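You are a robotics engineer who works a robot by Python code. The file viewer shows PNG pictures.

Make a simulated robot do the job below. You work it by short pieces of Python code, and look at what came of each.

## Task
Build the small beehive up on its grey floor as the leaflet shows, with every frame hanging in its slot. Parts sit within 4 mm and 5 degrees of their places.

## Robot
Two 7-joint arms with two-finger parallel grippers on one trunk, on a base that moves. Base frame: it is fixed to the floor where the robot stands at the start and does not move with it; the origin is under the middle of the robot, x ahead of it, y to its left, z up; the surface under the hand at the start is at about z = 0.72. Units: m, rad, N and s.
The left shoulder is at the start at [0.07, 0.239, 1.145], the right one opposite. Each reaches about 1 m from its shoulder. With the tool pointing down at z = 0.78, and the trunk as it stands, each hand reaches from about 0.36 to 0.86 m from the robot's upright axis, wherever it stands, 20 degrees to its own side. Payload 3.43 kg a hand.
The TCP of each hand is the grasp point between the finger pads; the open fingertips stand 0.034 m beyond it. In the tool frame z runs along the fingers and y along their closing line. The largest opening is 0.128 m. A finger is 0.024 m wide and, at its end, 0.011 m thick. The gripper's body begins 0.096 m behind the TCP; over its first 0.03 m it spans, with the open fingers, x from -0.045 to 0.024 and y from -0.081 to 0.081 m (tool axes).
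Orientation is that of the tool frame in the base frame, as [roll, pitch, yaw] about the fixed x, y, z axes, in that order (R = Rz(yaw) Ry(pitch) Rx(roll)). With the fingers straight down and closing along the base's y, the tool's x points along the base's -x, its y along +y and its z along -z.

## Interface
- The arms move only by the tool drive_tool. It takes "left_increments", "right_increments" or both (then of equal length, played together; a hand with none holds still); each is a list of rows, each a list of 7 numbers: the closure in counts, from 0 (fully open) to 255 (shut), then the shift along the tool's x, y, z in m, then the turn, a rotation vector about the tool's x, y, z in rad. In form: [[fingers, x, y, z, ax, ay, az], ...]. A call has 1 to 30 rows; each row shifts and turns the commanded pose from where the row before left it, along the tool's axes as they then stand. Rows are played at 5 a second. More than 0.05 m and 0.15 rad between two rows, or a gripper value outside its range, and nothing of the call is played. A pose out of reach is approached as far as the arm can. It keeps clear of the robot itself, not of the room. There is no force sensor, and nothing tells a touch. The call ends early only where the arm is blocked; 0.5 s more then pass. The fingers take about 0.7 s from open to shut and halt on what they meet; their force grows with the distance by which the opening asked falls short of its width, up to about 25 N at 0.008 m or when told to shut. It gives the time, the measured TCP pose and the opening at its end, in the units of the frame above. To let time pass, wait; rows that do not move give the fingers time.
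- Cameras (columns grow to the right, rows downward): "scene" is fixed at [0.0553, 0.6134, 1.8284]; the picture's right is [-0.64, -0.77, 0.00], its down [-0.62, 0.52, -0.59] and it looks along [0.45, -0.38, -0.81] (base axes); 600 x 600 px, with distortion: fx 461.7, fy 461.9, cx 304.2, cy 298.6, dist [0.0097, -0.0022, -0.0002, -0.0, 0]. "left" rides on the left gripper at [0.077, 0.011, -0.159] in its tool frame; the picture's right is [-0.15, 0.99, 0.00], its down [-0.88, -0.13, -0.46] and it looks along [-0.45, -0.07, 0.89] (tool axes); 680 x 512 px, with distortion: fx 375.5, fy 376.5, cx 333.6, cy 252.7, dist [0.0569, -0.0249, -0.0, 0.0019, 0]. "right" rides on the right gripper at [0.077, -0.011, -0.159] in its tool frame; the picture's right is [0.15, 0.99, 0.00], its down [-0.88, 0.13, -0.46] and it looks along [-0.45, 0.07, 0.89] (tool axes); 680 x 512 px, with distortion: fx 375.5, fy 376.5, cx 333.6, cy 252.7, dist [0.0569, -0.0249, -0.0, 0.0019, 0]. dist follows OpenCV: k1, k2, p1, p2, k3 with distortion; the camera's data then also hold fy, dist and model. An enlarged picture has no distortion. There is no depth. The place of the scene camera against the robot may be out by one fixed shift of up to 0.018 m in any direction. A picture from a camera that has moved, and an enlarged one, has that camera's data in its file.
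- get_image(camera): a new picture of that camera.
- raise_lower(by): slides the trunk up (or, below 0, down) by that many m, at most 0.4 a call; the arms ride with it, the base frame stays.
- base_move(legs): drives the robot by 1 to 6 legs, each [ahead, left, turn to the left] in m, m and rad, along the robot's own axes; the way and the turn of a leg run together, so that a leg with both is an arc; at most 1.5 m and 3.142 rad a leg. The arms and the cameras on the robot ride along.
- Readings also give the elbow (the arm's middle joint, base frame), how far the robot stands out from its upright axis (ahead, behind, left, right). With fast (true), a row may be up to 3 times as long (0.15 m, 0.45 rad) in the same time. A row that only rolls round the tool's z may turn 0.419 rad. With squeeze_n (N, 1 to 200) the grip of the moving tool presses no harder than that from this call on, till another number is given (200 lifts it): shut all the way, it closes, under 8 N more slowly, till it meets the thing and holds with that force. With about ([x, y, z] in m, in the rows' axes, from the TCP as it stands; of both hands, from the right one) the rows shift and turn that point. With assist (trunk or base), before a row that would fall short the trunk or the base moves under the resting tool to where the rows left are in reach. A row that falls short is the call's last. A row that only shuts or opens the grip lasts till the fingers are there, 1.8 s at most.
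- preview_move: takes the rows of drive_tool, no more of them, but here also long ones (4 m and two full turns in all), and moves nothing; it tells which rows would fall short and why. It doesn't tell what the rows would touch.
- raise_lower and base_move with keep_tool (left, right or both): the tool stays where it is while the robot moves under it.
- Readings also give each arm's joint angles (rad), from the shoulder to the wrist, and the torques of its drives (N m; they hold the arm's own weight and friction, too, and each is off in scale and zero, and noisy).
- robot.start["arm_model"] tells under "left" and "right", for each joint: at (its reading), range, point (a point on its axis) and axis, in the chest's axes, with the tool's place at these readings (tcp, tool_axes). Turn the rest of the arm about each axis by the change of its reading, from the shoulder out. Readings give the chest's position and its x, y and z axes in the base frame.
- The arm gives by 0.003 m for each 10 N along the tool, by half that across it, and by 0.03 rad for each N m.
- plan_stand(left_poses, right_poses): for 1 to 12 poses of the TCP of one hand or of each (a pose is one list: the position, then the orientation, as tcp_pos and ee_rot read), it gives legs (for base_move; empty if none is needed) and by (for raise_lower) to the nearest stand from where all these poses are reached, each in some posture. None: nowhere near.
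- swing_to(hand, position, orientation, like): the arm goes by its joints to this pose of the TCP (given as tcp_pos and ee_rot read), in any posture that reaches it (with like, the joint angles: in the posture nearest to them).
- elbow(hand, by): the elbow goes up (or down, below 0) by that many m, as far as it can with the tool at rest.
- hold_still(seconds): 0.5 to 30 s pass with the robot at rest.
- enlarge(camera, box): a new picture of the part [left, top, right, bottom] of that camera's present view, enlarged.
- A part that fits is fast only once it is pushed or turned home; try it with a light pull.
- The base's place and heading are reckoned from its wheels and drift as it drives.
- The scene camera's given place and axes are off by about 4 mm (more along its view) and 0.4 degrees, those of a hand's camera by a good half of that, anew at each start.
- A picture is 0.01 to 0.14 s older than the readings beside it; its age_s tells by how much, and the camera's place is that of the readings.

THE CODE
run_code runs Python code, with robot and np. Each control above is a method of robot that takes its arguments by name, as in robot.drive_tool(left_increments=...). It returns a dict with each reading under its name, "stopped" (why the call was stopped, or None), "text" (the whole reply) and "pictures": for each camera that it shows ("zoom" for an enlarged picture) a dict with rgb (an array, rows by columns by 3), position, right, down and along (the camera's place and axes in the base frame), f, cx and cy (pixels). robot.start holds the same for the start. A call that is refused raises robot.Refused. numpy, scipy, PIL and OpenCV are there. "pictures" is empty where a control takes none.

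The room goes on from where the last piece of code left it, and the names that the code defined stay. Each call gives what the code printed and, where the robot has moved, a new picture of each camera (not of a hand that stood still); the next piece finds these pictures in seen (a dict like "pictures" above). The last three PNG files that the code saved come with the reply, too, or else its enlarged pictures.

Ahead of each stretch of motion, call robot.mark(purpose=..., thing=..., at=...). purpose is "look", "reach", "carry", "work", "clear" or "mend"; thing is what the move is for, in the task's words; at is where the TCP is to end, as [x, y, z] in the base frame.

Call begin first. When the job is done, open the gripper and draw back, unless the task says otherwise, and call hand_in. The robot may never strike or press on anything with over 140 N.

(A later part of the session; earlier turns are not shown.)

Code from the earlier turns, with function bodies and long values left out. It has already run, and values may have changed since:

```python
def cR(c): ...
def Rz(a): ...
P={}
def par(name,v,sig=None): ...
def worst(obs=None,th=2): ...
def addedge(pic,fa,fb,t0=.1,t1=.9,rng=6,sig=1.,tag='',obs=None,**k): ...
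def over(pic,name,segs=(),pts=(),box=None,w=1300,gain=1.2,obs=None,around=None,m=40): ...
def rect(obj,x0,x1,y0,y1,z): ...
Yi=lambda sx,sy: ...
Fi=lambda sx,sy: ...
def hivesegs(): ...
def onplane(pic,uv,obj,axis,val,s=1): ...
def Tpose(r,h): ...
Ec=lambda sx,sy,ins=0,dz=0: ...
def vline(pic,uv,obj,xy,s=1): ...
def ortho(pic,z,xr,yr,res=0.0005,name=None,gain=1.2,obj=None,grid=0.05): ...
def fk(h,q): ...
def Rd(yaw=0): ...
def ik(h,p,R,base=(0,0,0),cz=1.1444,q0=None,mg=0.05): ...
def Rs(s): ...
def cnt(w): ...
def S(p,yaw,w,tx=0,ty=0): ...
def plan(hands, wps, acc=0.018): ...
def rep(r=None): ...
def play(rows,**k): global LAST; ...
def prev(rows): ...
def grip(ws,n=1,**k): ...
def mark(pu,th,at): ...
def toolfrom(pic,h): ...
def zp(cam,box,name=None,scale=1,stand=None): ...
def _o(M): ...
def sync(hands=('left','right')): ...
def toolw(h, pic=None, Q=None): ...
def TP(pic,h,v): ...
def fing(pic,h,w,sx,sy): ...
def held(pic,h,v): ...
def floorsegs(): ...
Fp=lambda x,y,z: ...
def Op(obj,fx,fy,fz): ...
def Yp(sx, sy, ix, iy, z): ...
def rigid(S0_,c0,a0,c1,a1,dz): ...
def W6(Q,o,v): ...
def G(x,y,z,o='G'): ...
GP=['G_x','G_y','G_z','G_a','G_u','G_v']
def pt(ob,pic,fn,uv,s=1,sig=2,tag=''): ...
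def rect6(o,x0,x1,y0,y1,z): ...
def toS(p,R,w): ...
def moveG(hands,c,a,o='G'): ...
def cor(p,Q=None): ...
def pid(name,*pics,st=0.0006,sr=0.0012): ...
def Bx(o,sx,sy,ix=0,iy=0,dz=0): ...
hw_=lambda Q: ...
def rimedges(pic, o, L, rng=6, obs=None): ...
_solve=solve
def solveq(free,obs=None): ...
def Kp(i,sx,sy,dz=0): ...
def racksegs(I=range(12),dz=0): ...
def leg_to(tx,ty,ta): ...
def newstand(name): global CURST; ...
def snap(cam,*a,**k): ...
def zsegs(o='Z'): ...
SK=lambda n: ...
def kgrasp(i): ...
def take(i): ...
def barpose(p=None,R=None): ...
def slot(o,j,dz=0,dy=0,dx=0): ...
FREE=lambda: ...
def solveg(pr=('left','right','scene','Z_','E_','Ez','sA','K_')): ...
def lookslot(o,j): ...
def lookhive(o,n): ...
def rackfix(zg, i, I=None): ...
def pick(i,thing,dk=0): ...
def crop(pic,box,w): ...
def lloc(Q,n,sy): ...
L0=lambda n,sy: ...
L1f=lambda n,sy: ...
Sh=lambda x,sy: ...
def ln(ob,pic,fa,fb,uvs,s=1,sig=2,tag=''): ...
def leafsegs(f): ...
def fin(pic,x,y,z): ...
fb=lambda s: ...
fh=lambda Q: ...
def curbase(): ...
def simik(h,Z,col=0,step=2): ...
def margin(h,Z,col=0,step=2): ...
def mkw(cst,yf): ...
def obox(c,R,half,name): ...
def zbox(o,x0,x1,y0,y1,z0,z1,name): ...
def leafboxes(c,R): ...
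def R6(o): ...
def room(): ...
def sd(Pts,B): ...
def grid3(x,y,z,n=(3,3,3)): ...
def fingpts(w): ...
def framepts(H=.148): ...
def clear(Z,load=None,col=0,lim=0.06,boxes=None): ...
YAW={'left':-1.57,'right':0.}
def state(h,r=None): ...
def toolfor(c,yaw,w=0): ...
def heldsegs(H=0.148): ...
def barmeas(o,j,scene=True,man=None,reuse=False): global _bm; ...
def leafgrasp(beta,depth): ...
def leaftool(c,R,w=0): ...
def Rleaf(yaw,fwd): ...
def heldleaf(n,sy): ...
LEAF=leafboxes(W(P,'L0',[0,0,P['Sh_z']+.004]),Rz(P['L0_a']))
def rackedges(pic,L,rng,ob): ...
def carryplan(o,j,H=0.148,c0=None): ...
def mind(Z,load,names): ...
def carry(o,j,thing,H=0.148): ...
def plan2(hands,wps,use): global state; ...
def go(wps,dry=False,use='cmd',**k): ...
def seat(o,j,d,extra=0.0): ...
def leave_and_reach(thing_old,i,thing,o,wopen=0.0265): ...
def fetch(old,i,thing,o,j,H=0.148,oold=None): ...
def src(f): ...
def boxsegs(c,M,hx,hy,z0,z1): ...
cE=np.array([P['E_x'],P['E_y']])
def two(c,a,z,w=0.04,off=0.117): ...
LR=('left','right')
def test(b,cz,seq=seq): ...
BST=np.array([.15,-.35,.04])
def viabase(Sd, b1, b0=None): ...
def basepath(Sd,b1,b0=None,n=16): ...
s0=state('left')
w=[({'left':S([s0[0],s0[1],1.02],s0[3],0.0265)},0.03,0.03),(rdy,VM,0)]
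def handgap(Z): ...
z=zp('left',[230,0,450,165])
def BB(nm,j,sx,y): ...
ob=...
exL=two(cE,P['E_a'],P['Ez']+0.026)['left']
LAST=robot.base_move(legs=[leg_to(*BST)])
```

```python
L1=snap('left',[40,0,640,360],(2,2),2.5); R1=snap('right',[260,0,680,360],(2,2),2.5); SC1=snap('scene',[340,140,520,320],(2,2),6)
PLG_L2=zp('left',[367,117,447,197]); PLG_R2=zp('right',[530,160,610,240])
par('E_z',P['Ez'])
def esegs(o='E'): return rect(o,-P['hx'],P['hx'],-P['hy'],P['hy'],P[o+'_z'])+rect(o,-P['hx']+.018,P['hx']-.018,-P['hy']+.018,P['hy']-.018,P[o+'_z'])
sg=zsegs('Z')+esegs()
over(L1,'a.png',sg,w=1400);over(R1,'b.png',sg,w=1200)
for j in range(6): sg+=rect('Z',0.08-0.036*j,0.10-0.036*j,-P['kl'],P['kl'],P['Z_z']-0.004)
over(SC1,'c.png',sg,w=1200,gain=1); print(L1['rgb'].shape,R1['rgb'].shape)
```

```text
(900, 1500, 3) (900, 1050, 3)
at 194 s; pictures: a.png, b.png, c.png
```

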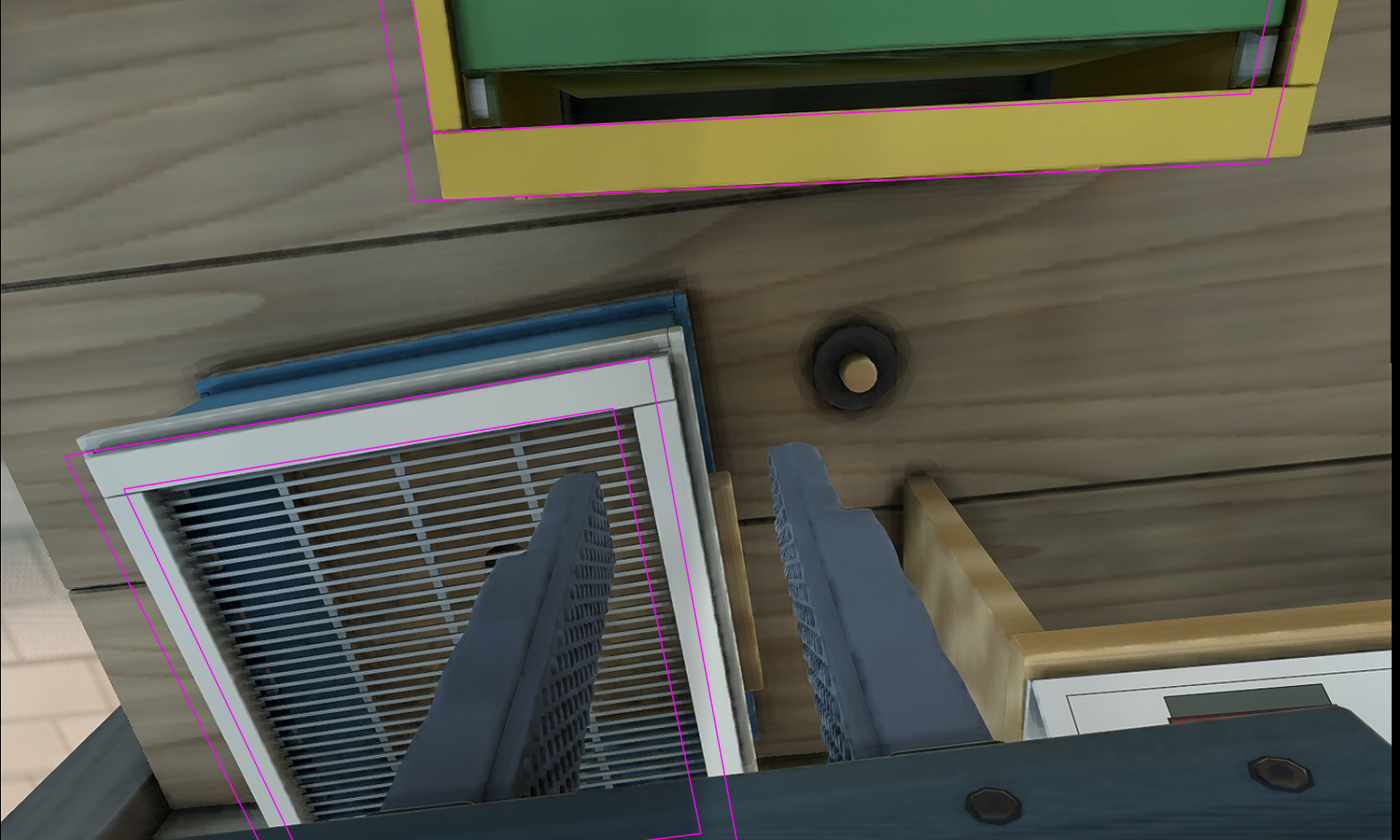

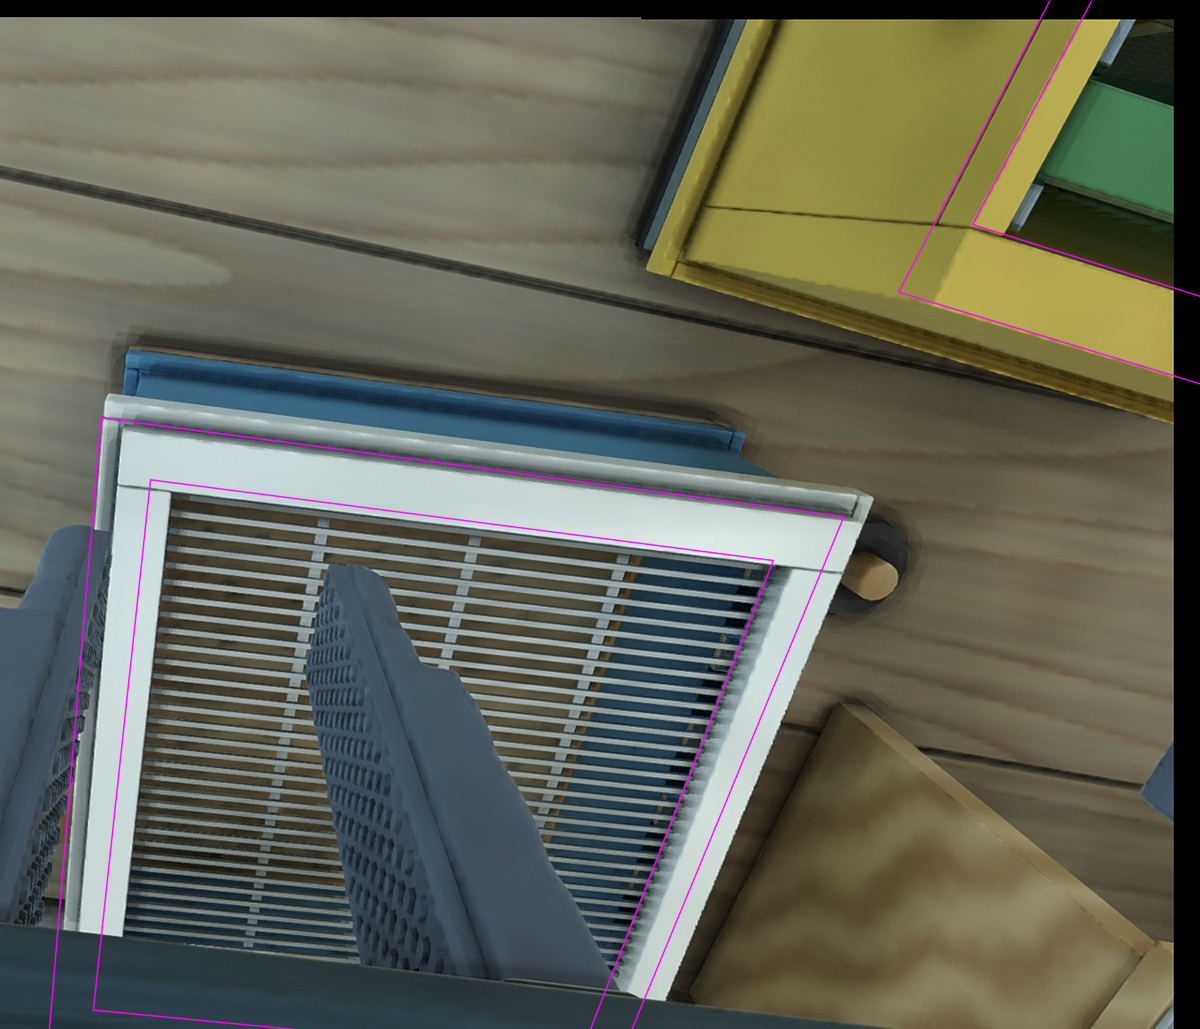

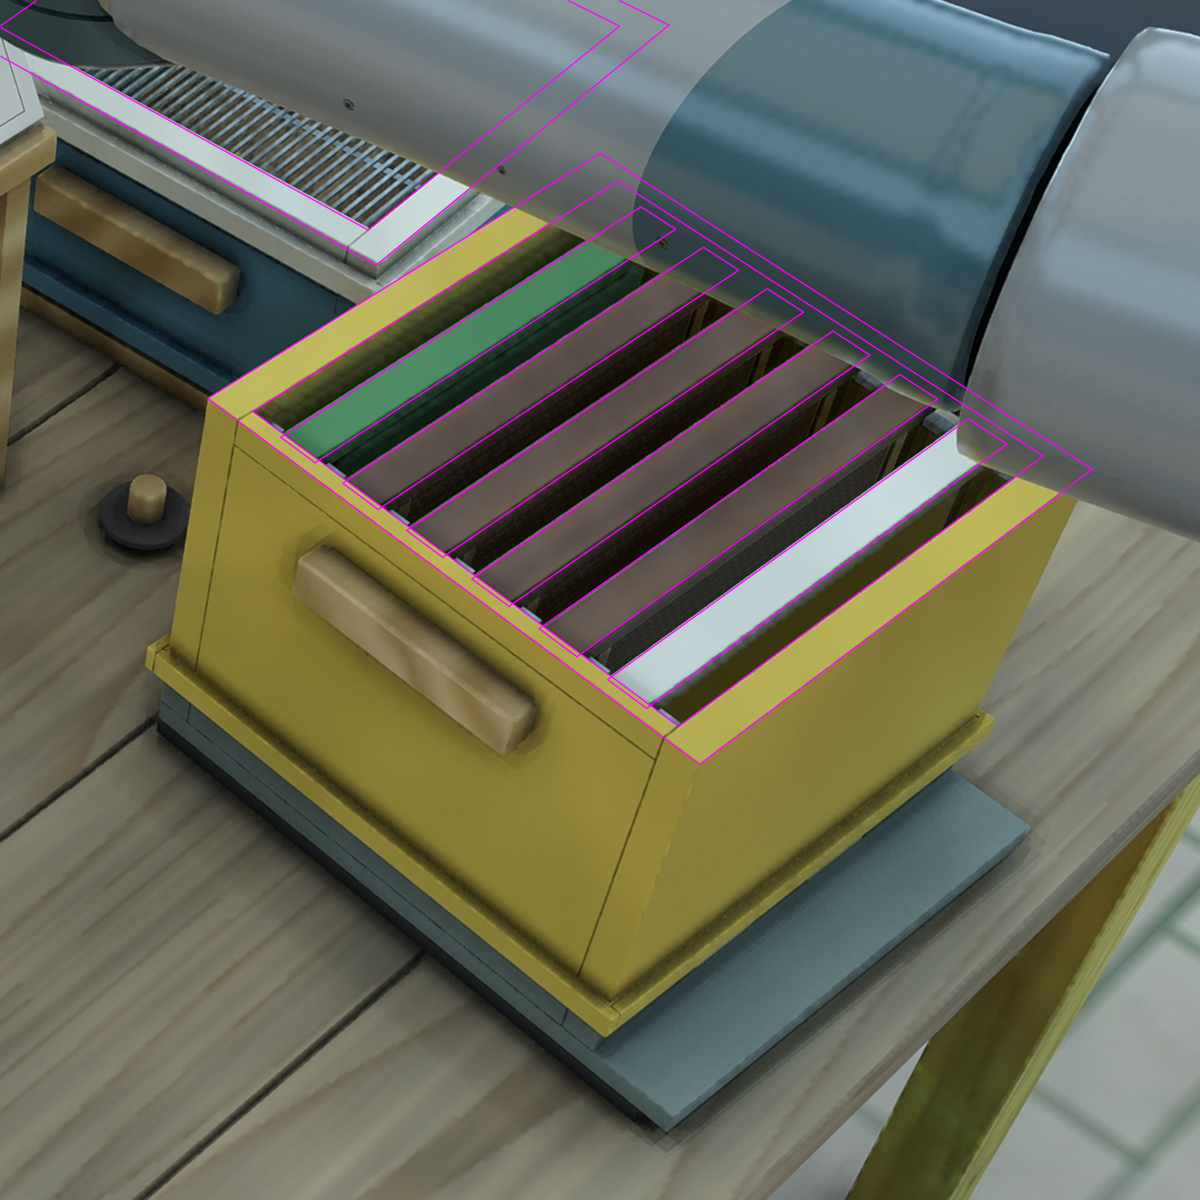

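```python
P['sD_y']=-0.009; P['sD_x']=-0.001
kL=pid('L1',L1); kR=pid('R1',R1)
for k,s in(('E_x',.001),('E_y',.001),('E_a',.003),('E_z',.001)): par(k,P[k],s)
EK=['E_x','E_y','E_a','E_z']
for rg in(12,4):
    obD=[]
    rimedges(L1,'Z',[('B','o',.15,.7),('B','i',.1,.9),('L','o',.85,.99),('R','o',.85,.99)],rg,obD)
    rimedges(R1,'Z',[('B','i',.05,.17),('R','i',.77,.97),('R','o',.77,.97)],rg,obD)
    rimedges(L1,'E',[('F','o',.05,.95),('R','o',.05,.7),('L','j',.05,.8),('F','j',.05,.95)],rg,obD)
    rimedges(R1,'E',[('F','o',.05,.95),('L','o',.2,.8),('R','j',.05,.8),('F','j',.05,.95)],rg,obD)
    solveq(SK('sD')+kL+kR+EK,obD)
worst(obD); print([round(P[k]*1000,1) for k in kL+kR])
sg=zsegs('Z')+esegs()
over(L1,'a.png',sg,w=1400,obs=obD);over(R1,'b.png',sg,w=1200,obs=obD)
```

```text
rms 0.6 sD_x=0.0001; sD_y=-0.0062; sD_a=-0.0053; E_x=0.8899; E_y=-0.4661; E_a=0.1229; E_z=0.8560
rms 0.6 sD_x=0.0001; sD_y=-0.0063; sD_a=-0.0053; E_x=0.8899; E_y=-0.4661; E_a=0.1230; E_z=0.8560
[np.float64(0.2), np.float64(-0.2), np.float64(-0.0), np.float64(-0.3), np.float64(-0.6), np.float64(-0.1), np.float64(-0.2), np.float64(0.1), np.float64(0.0), np.float64(0.4), np.float64(-0.2), np.float64(0.4)]
at 194 s; pictures: a.png, b.png
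```

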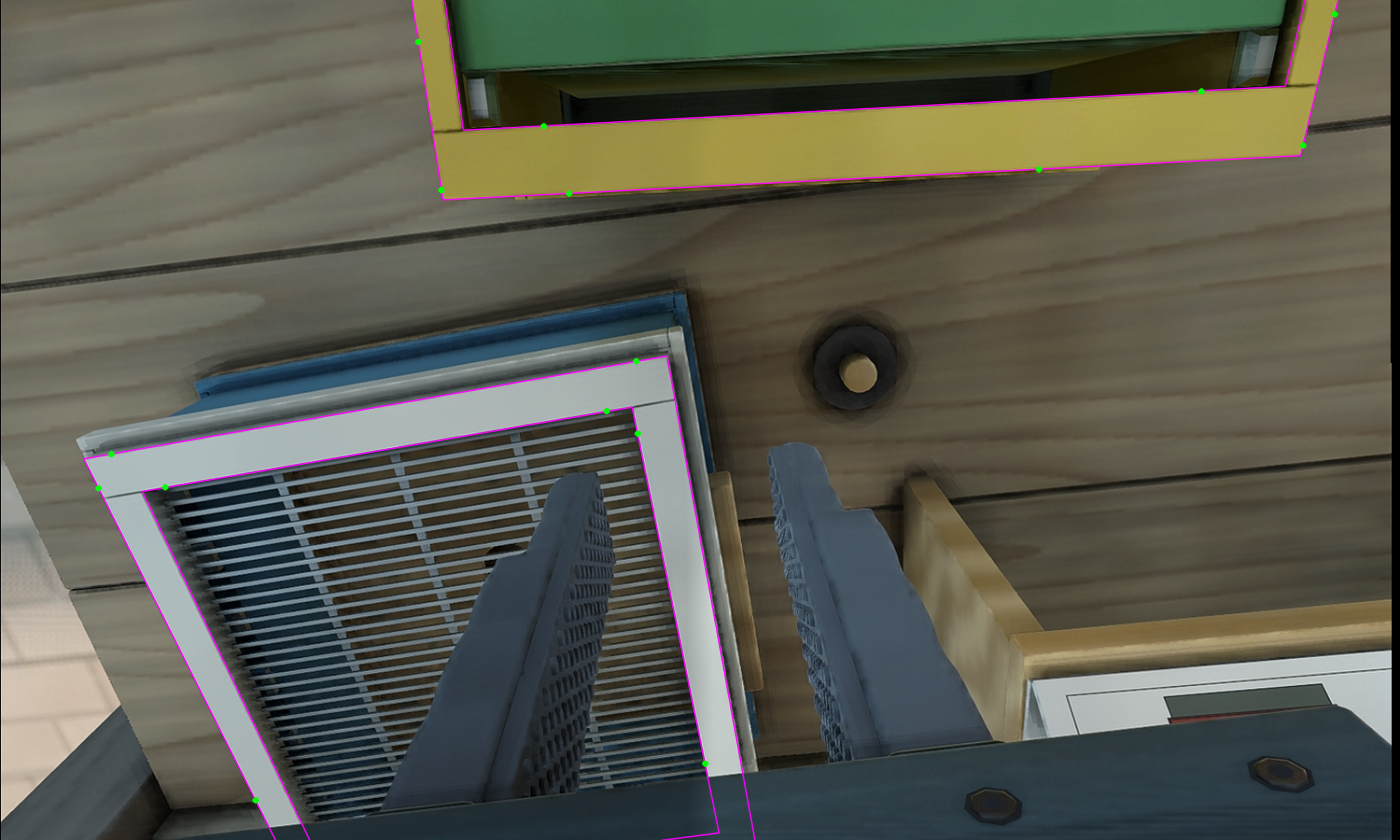

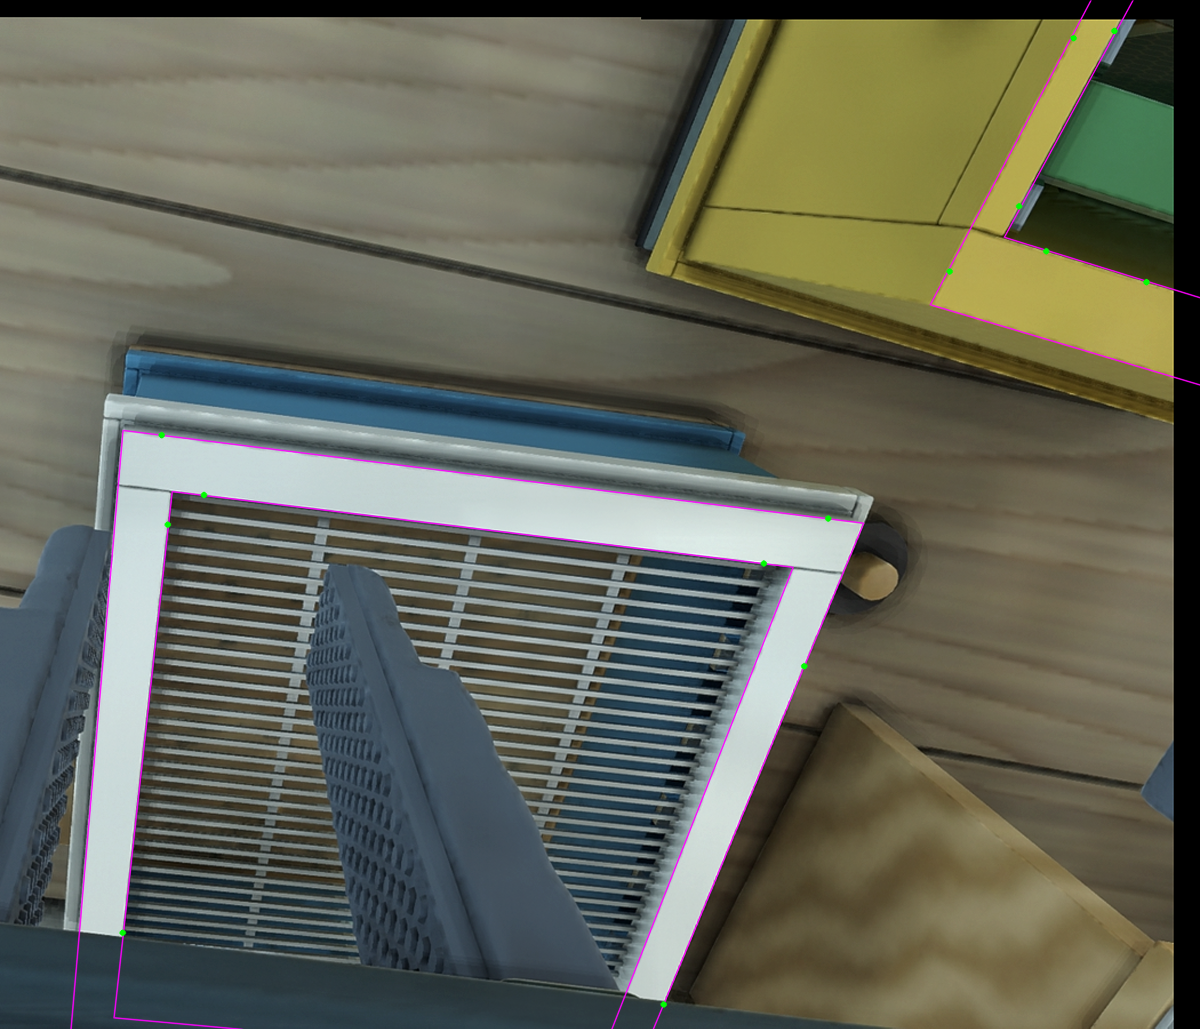

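```python
sync(); CMDR={h:toolw(h)[1] for h in LR}
for h in LR: YAW[h]=0.1
cE=np.array([P['E_x'],P['E_y']]); aE=P['E_a']
gE=two(cE,aE,P['E_z']+0.027,0.029); hov=two(cE,aE,P['E_z']+0.034+0.014,0.029)
w=[(two(cE-[.02,0],aE,0.98,0.029),0.04,0.05),(hov,0.025,0)]
rows,Z=go(w,dry=True)
for c in(0,1): clear(Z,None,c,.1); print(margin(LR[c],Z,c))
```

```text
8 rows; every row is in reach
8 rows; clearance: fingers-hive 100@1, hand-leaflet 42@6, fingers-shelf 93@4, fingers-leaflet 97@4, fingers-leaflet base 97@4, fingers-stack 14@8, hand-leaflet base 70@8, hand-shelf 73@8
(np.float64(0.36), np.float64(0.0), np.float64(1.19), array([ 1.35,  0.01, -1.57,  0.87,  1.41, -1.43,  0.96]))
8 rows; clearance: fingers-stack 14@8
(np.float64(0.35), np.float64(0.0), np.float64(1.2), array([ 1.34,  0.48, -1.54,  1.06, -1.71,  1.41, -2.65]))
at 194 s; pictures: scene
```

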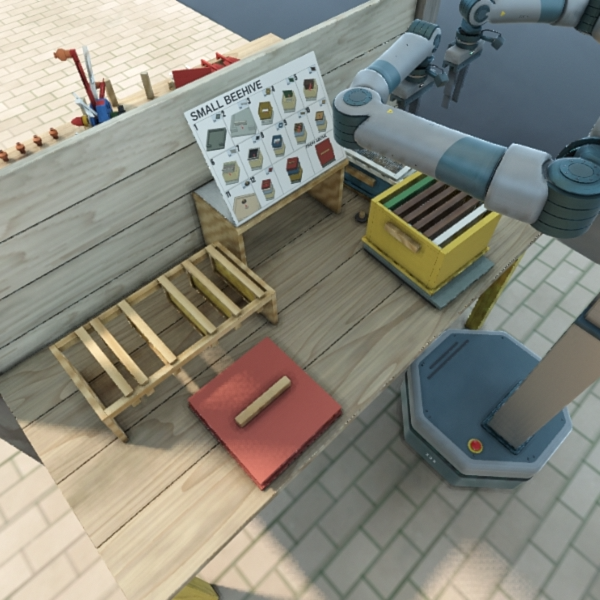

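```python
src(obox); print(LEAF)
def bsegs(B):
    c,R,h=B[0],B[1],B[2]; C=[c+R@(np.array([a,b,d_])*h) for d_ in(-1,1) for a,b in((-1,-1),(1,-1),(1,1),(-1,1))]
    return [(C[i],C[(i+1)%4]) for i in range(4)]+[(C[4+i],C[4+(i+1)%4]) for i in range(4)]+[(C[i],C[i+4]) for i in range(4)]
sg=sum([bsegs(B) for B in room() if B[3] in('leaflet','leaflet base','shelf')],[])
over(L1,'a.png',sg,w=1100); z=zp('scene',[170,30,380,240]); over(z,'b.png',sg,w=900,gain=1)
```

```text
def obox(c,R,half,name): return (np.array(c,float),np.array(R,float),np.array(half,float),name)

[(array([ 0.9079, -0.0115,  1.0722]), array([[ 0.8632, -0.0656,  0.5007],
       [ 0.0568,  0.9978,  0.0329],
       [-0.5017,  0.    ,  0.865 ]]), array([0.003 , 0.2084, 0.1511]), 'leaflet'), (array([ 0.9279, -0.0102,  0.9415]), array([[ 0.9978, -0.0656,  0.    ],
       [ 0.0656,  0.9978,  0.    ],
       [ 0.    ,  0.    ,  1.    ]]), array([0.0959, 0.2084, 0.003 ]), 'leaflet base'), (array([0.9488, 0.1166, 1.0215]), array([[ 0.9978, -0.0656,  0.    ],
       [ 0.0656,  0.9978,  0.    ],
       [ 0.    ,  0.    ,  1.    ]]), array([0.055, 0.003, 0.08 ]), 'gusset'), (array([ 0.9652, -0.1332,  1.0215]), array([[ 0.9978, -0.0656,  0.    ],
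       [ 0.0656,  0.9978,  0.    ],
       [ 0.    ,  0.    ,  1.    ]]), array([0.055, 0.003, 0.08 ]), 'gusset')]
at 194 s; pictures: a.png, b.png
```

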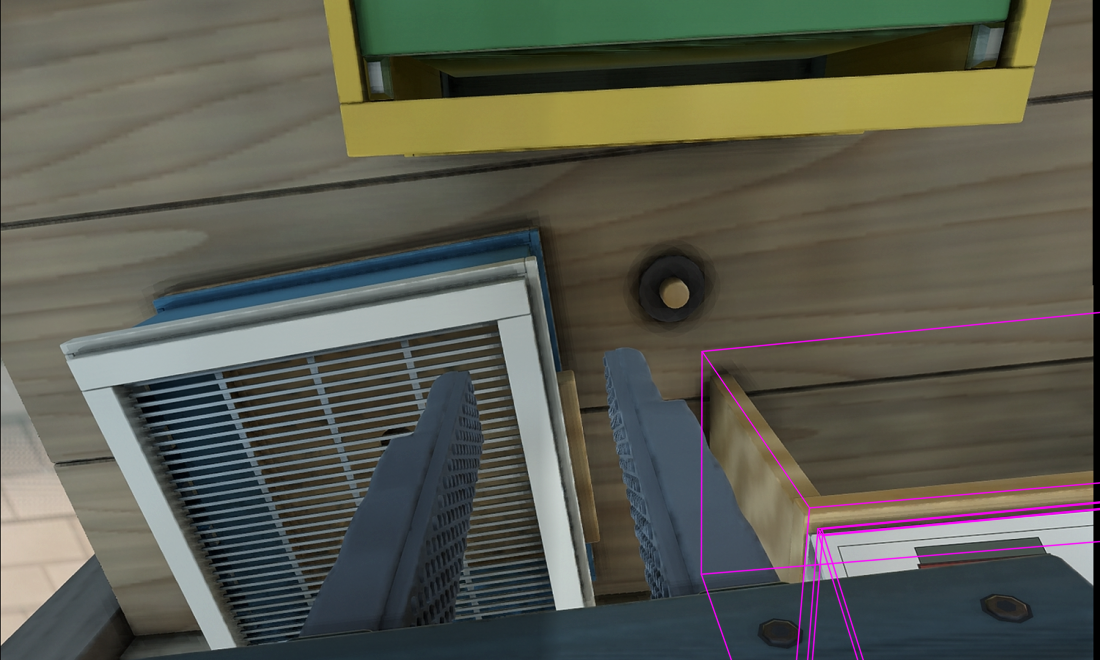

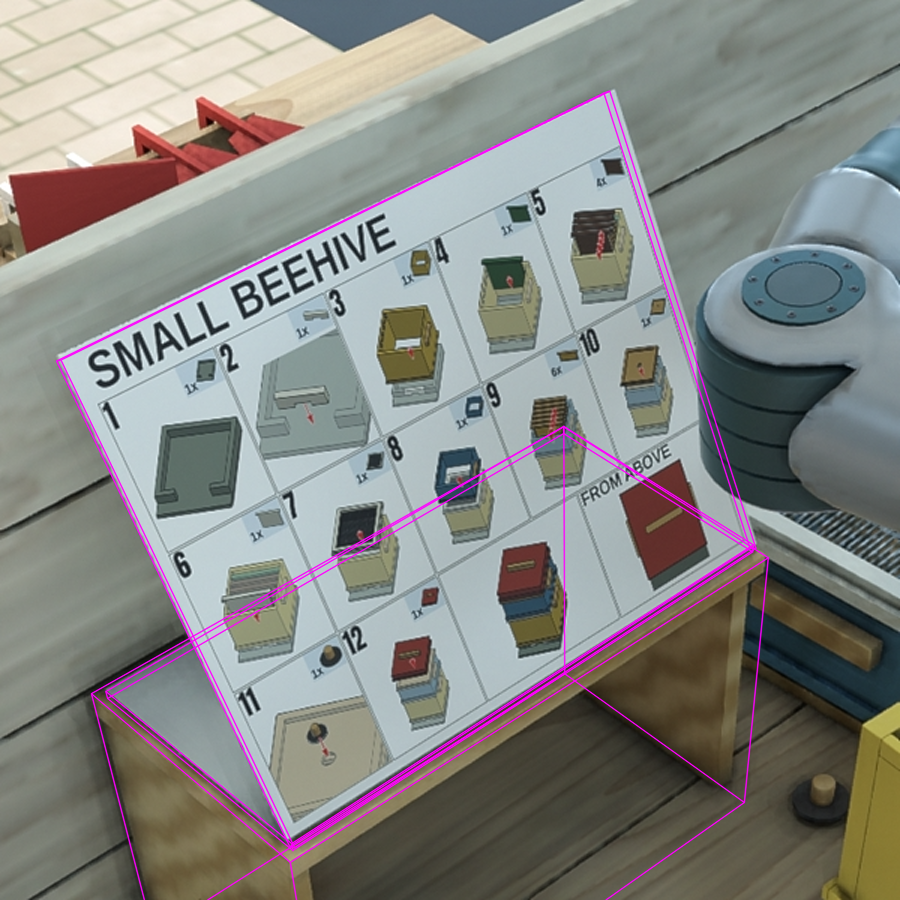

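```python
mark('reach','excluder',gE['left']); go(w)
L2=zp('left',[120,0,560,330]); R2=zp('right',[120,0,560,330])
sg=esegs()
a=over(L2,'a.png',sg,w=900);b=over(R2,'b.png',sg,w=900)
```

```text
8 rows left err [ 1.5 -1.1 -0.5  2.6  0.9  0.1] w 0.0297
8 rows right err [ 0.6 -2.1 -2.3 -1.5 -2.7  1.6] w 0.0296
at 197 s; pictures: scene, right, left, a.png, b.png
```

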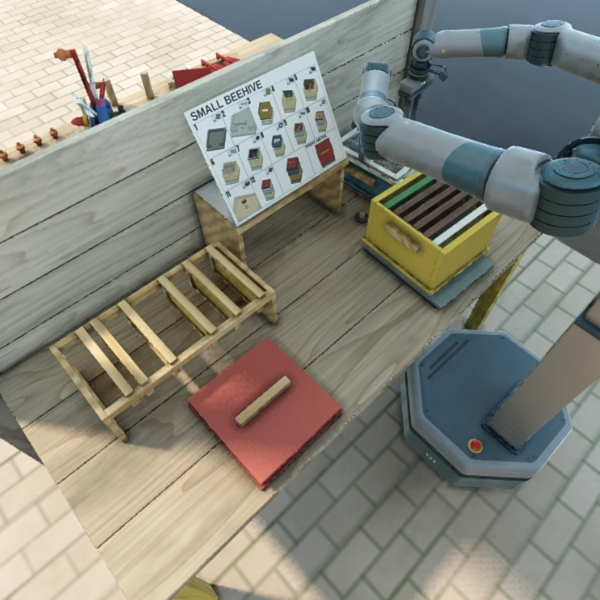

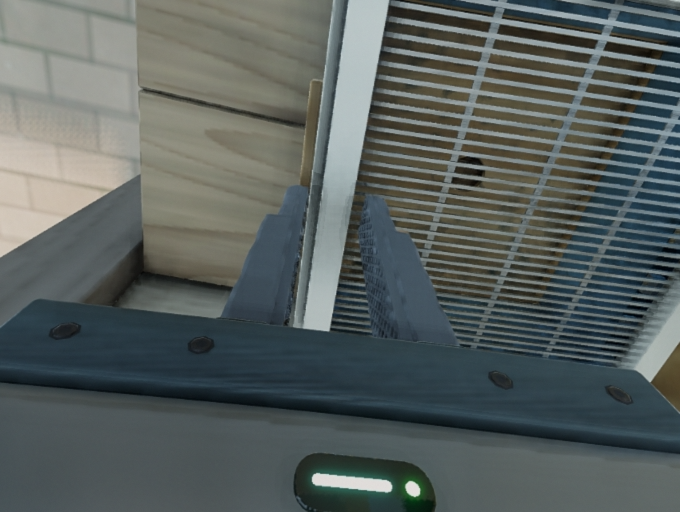

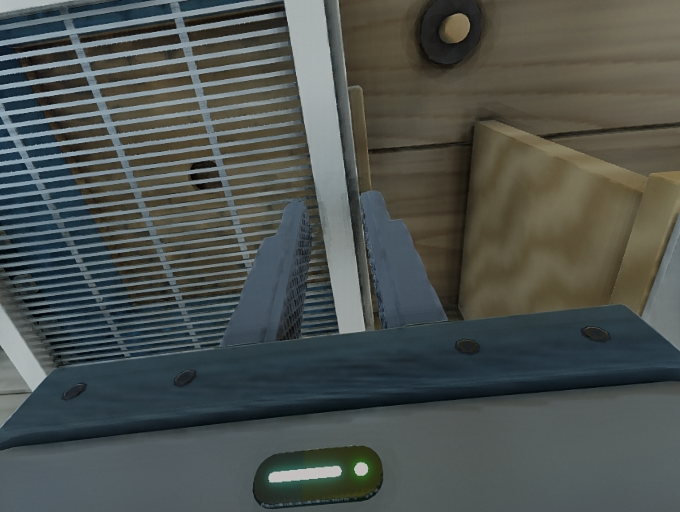

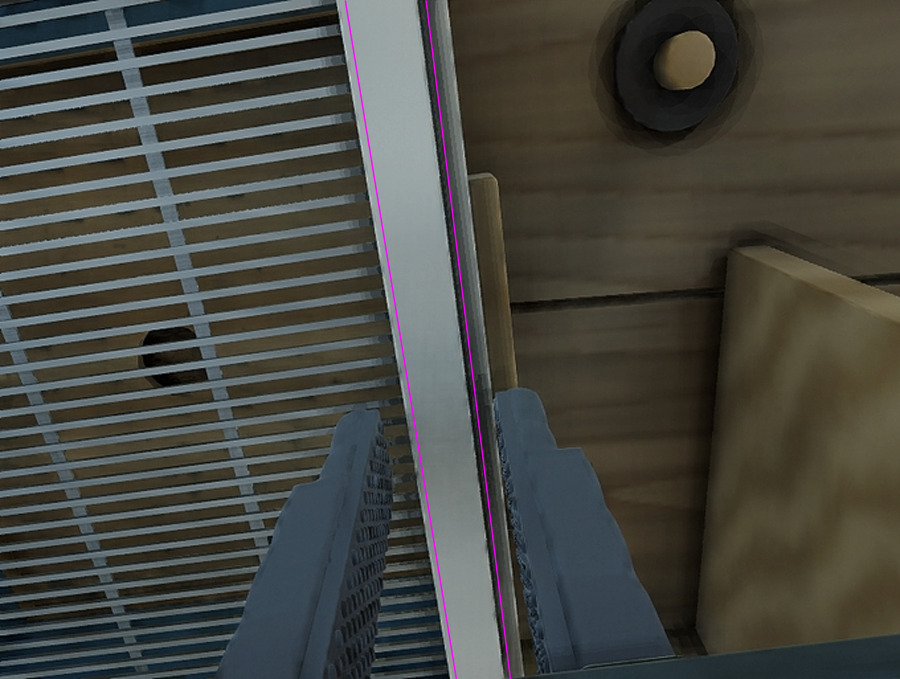

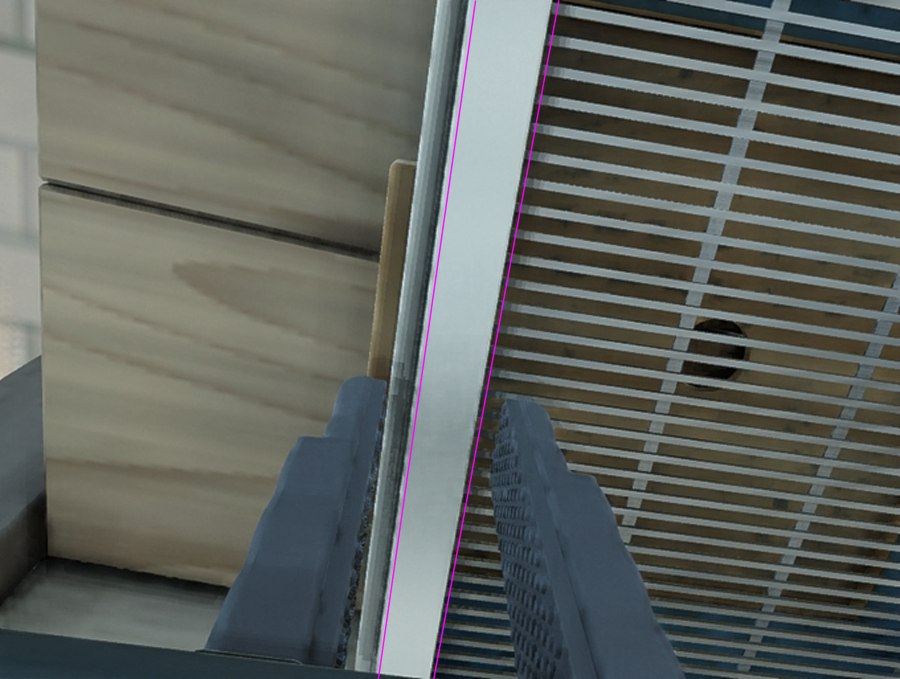

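```python
PLG_L3=zp('left',[405,0,495,80]); HOL_L=zp('left',[165,135,245,215]); HOL_R=zp('right',[430,130,510,210])
L2=snap('left',[0,0,420,420],(2,2),2.5); R2=snap('right',[260,0,680,420],(2,2),2.5)
def gedges(pic,L,rng,ob,sig=1,**k):
    hx,hy=P['hx'],P['hy']
    for side,ins,z,t0,t1 in L:
        a,b=hx-ins,hy-ins
        c={'F':((-a,-b),(-a,b)),'B':((a,-b),(a,b)),'L':((-a,b),(a,b)),'R':((-a,-b),(a,-b))}[side]
        addedge(pic,G(*c[0],z),G(*c[1],z),t0,t1,rng,sig,f'G{side}{ins}',ob,**k)
def gsegs(inss=(0,.0178),z=0):
    out=[]
    for ins in inss:
        a,b=P['hx']-ins,P['hy']-ins; C=[G(x,y,z)(P) for x,y in((-a,-b),(a,-b),(a,b),(-a,b))]; out+=[(C[i],C[(i+1)%4]) for i in range(4)]
    return out
def setG(x,y,z,a,s=(.002,.003,.002,.006,.003,.003)):
    for k,v,s_ in zip(GP,(x,y,z,a,0,0),s): par(k,v,s_)
setG(P['E_x'],P['E_y']-.0015,P['E_z'],P['E_a'],(.001,.003,.002,.006,.001,.001))
kL=pid('L2',L2); kR=pid('R2',R2)
for rg in(6,3):
    ob=[]
    gedges(L2,[('L',0,0,.15,.9),('L',.0178,0,.1,.95),('R',0,0,.72,.92)],rg,ob); gedges(R2,[('R',0,0,.15,.9),('R',.0178,0,.1,.95),('L',0,0,.72,.92)],rg,ob)
    solveq(GP+kL+kR,ob)
worst(ob);print([round(P[k]*1000,1) for k in kL+kR])
over(L2,'a.png',gsegs(),w=900,obs=ob);over(R2,'b.png',gsegs(),w=900,obs=ob)
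```

```text
rms 0.55 G_x=0.8899; G_y=-0.4676; G_z=0.8560; G_a=0.1229; G_u=-0.0005; G_v=0.0000
rms 0.55 G_x=0.8899; G_y=-0.4676; G_z=0.8560; G_a=0.1229; G_u=-0.0005; G_v=0.0000
[np.float64(-0.0), np.float64(0.7), np.float64(0.3), np.float64(0.4), np.float64(-0.6), np.float64(0.2), np.float64(0.0), np.float64(0.6), np.float64(-0.3), np.float64(-0.4), np.float64(0.7), np.float64(-0.2)]
at 197 s; pictures: a.png, b.png
```

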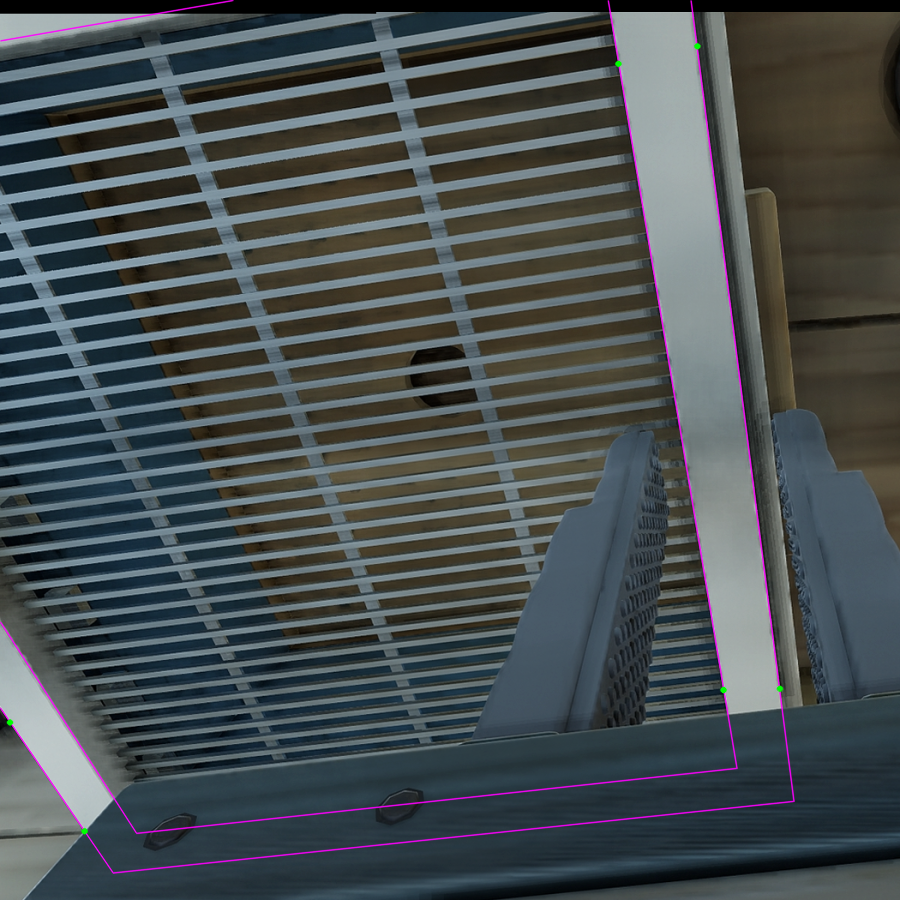

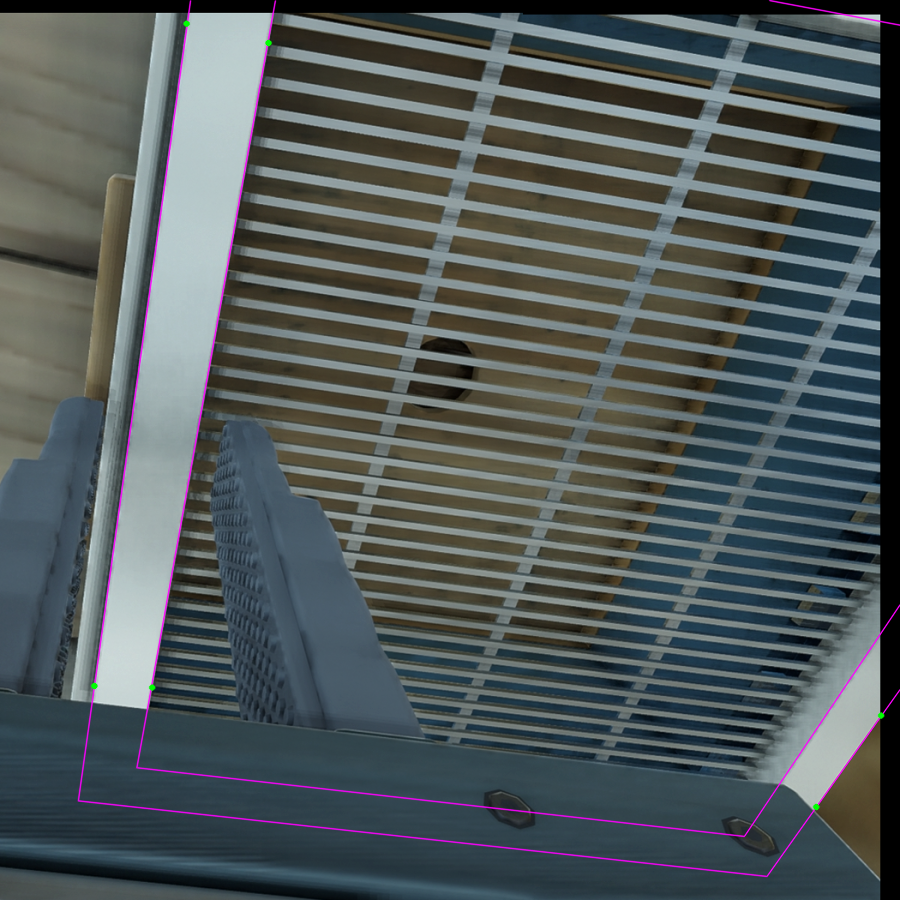

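```python
cE=np.array([P['G_x'],P['G_y']]); aE=P['G_a']
gE=two(cE,aE,P['G_z']+0.027,0.029); gE['left'][2]+=0.0003; gE['right'][2]-=0.0003
mark('reach','excluder',gE['left']); go([(gE,0.008,0)])
a=zp('left',[270,140,430,260],'a.png'); b=zp('right',[250,140,410,260],'b.png')
```

```text
3 rows left err [0.3 0.5 0.3 2.4 1.9 0.9] w 0.0297
3 rows right err [ 1.5  1.   2.4 -3.9 -0.4  0.1] w 0.0296
at 198 s; pictures: scene, right, left, a.png, b.png
```

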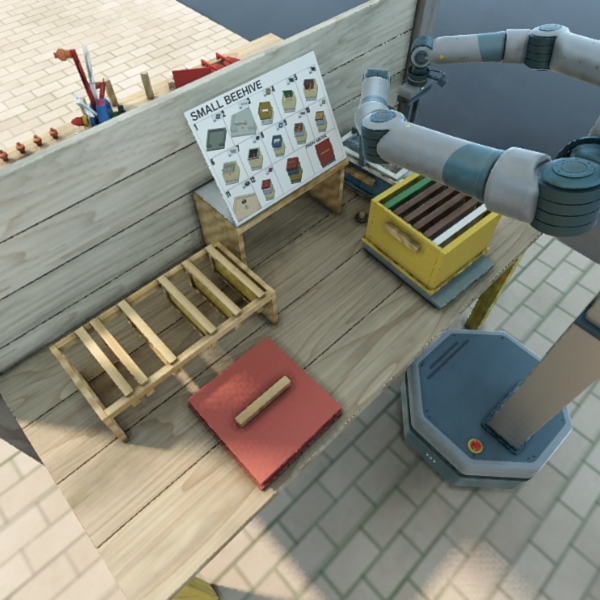

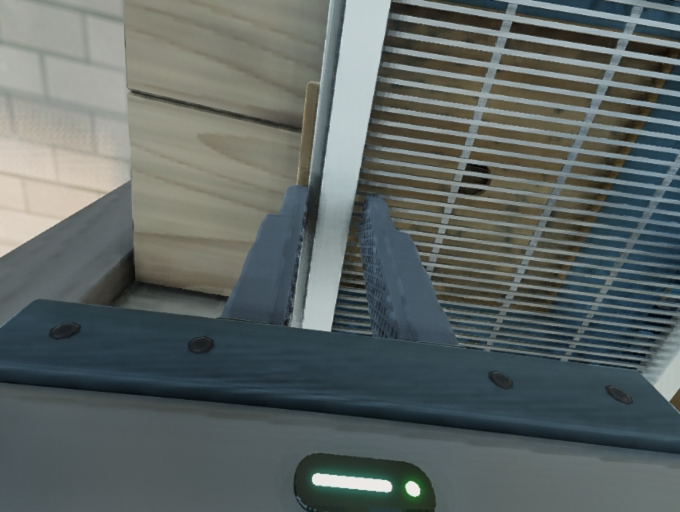

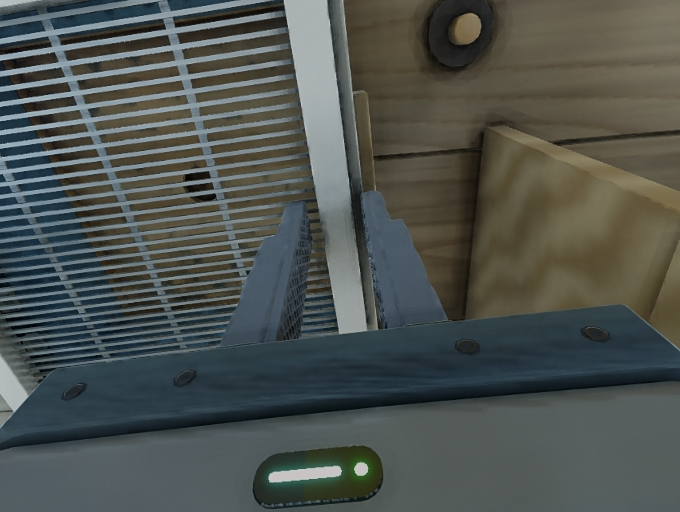

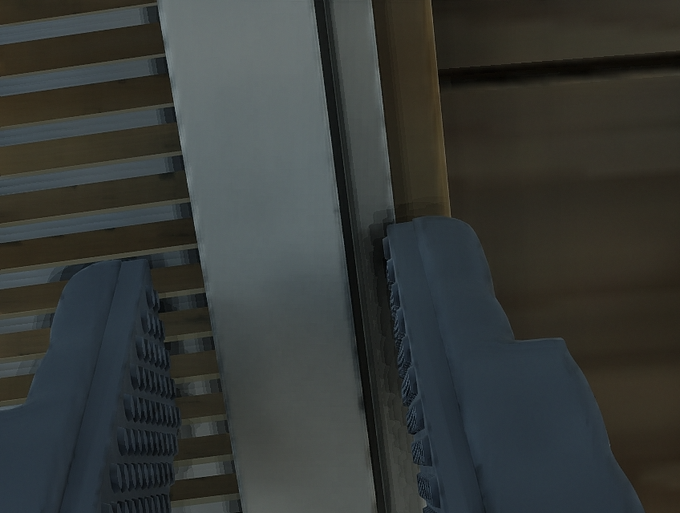

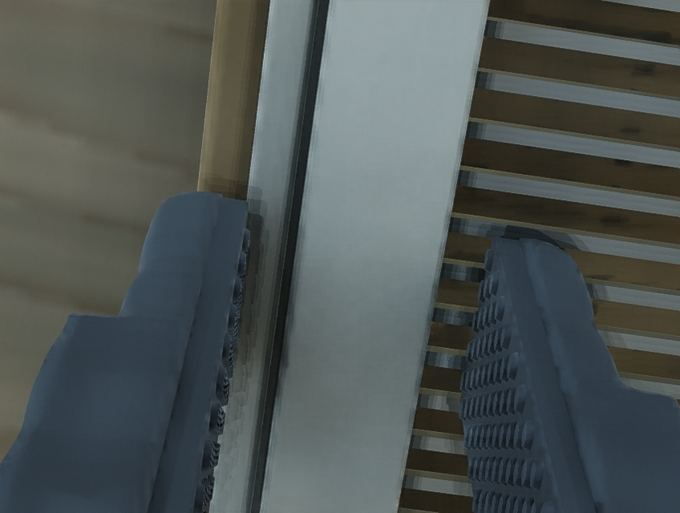

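```python
c29=cnt(0.029)
play({'left':[[c29,0,0,0,0,0,0],[255,0,0,0,0,0,0]],'right':[[c29,0.0008,-0.0005,0.0022,0,0,0],[255,0,0,0,0,0,0]]}); sync()
for h in LR: print(h,((state(h)[:6]-gE[h][:6])*1000).round(1),LAST[h+'_grip_width'])
a=zp('left',[270,140,430,260],'a.png'); b=zp('right',[250,140,410,260],'b.png')
```

```text
left [0.  1.1 0.4 1.4 3.8 0.9] 0.0176
right [ 0.1 -0.1  1.2 -2.7 -0.7 -0.2] 0.0178
at 198 s; pictures: scene, right, left, a.png, b.png
```

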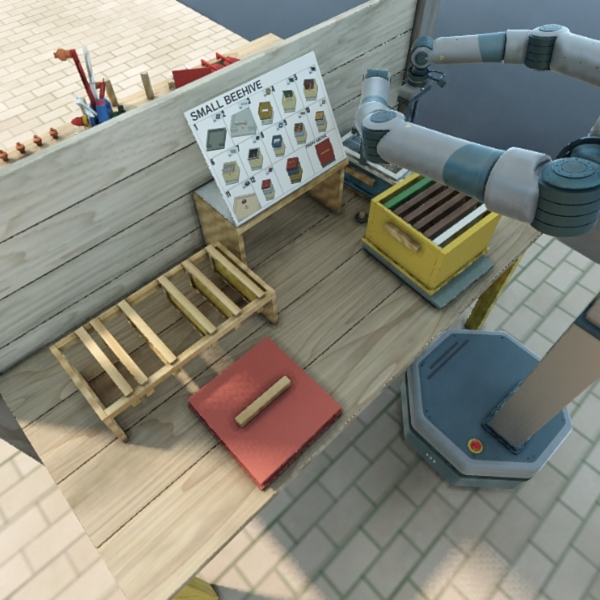

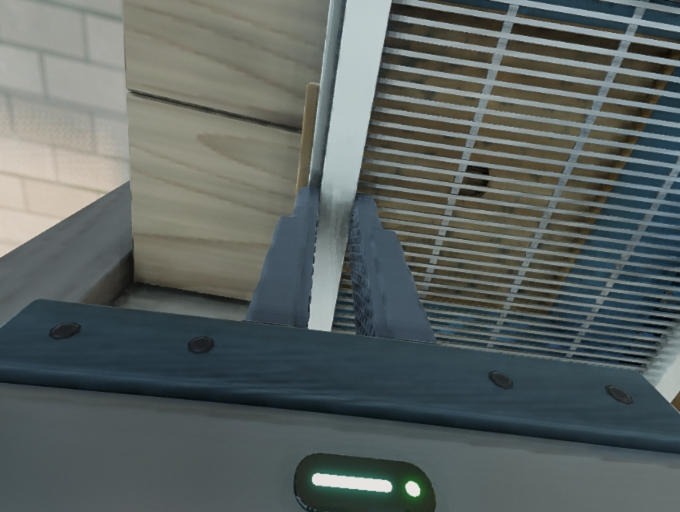

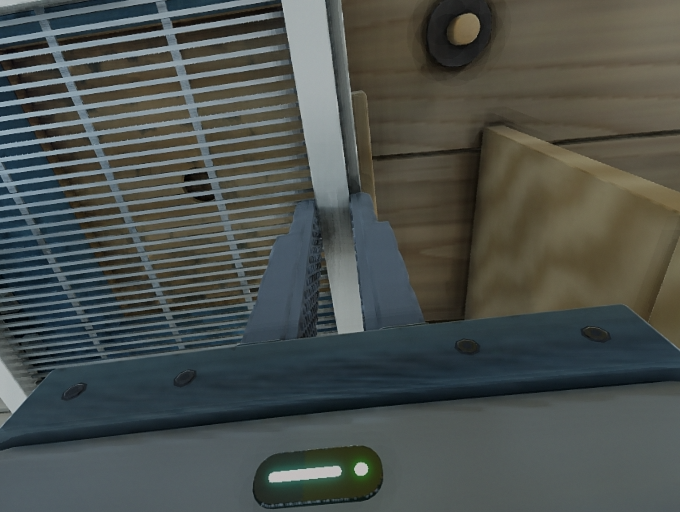

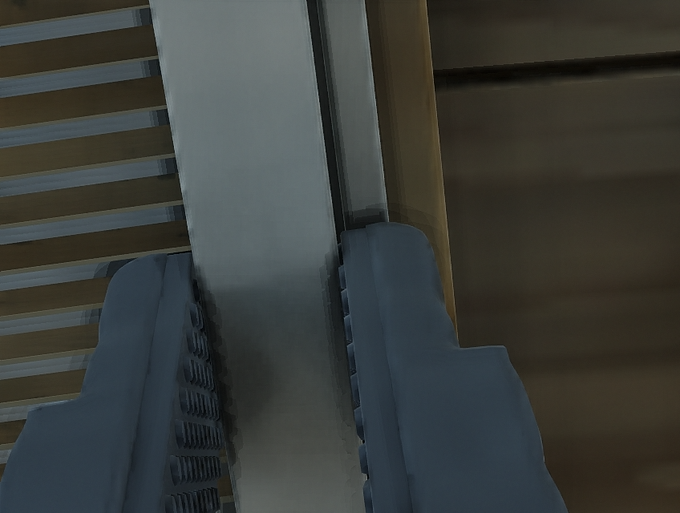

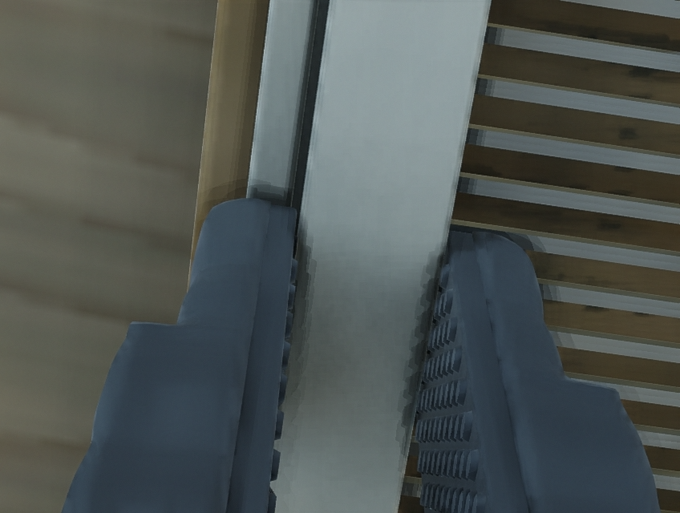

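```python
def loadpts(c,a,ztop,H,ext=(0.141,0.133),h='left'):
    p,R=toolw(h); g=[]
    for z in np.linspace(0,-H,max(2,int(H/0.02)+1)):
        for t in np.linspace(-1,1,15):
            g+=[[t*ext[0],ext[1],z],[t*ext[0],-ext[1],z],[ext[0],t*ext[1],z],[-ext[0],t*ext[1],z]]
    g=np.array(g)@Rz(a).T+[*c,ztop]; return (g-p)@R
def both():
    out={}
    for h in LR:
        s=toS(state(h)[:3],CMDR[h],0.); s[3]+=2*np.pi*np.round((YAW[h]-s[3])/(2*np.pi)); out[h]=s
    return out
S0b=both(); aZ=P['Z_a']; cZ=np.array([P['Z_x'],P['Z_y']])
LD=loadpts(cE,aE,P['G_z'],0.022)
dzf=P['Z_z']+0.017-P['G_z']
rg_=lambda c,a,dz:rigid(S0b,cE,aE,np.array(c),a,dz)
w=[(rg_(cE,aE,0.02),0.012,0.008),(rg_(cE-[.015,0],aE,0.135),0.035,0.04),(rg_([0.69,-0.44],0.06,0.14),0.04,0.08),(rg_(cZ,aZ,dzf+0.042),0.035,0.02),(rg_(cZ,aZ,dzf+0.018),0.015,0)]
rows,Z=go(w,dry=True)
STACKTOP=0.80
clear(Z,LD,0,.1); clear(Z,None,1,.1)
for c in(0,1): print(margin(LR[c],Z,c))
```

```text
18 rows; every row is in reach
18 rows; clearance: hand-leaflet 43@4, hand-leaflet base 56@0, hand-shelf 57@0, fingers-stack 50@0, load-hive 13@18, load-shelf 64@11, load-wall 21@0, load-stack 34@0, fingers-shelf 100@4, load-leaflet 68@10, load-leaflet base 70@10, fingers-hive 29@18
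18 rows; clearance: fingers-stack 50@0, fingers-hive 29@18
(np.float64(0.11), np.float64(0.0), np.float64(1.18), array([ 1.36,  0.74, -1.53,  2.41,  1.39, -1.62,  1.63]))
(np.float64(0.18), np.float64(0.0), np.float64(1.19), array([ 1.37,  0.46, -1.56,  2.33, -1.74,  1.64, -1.24]))
at 198 s; pictures: scene
```

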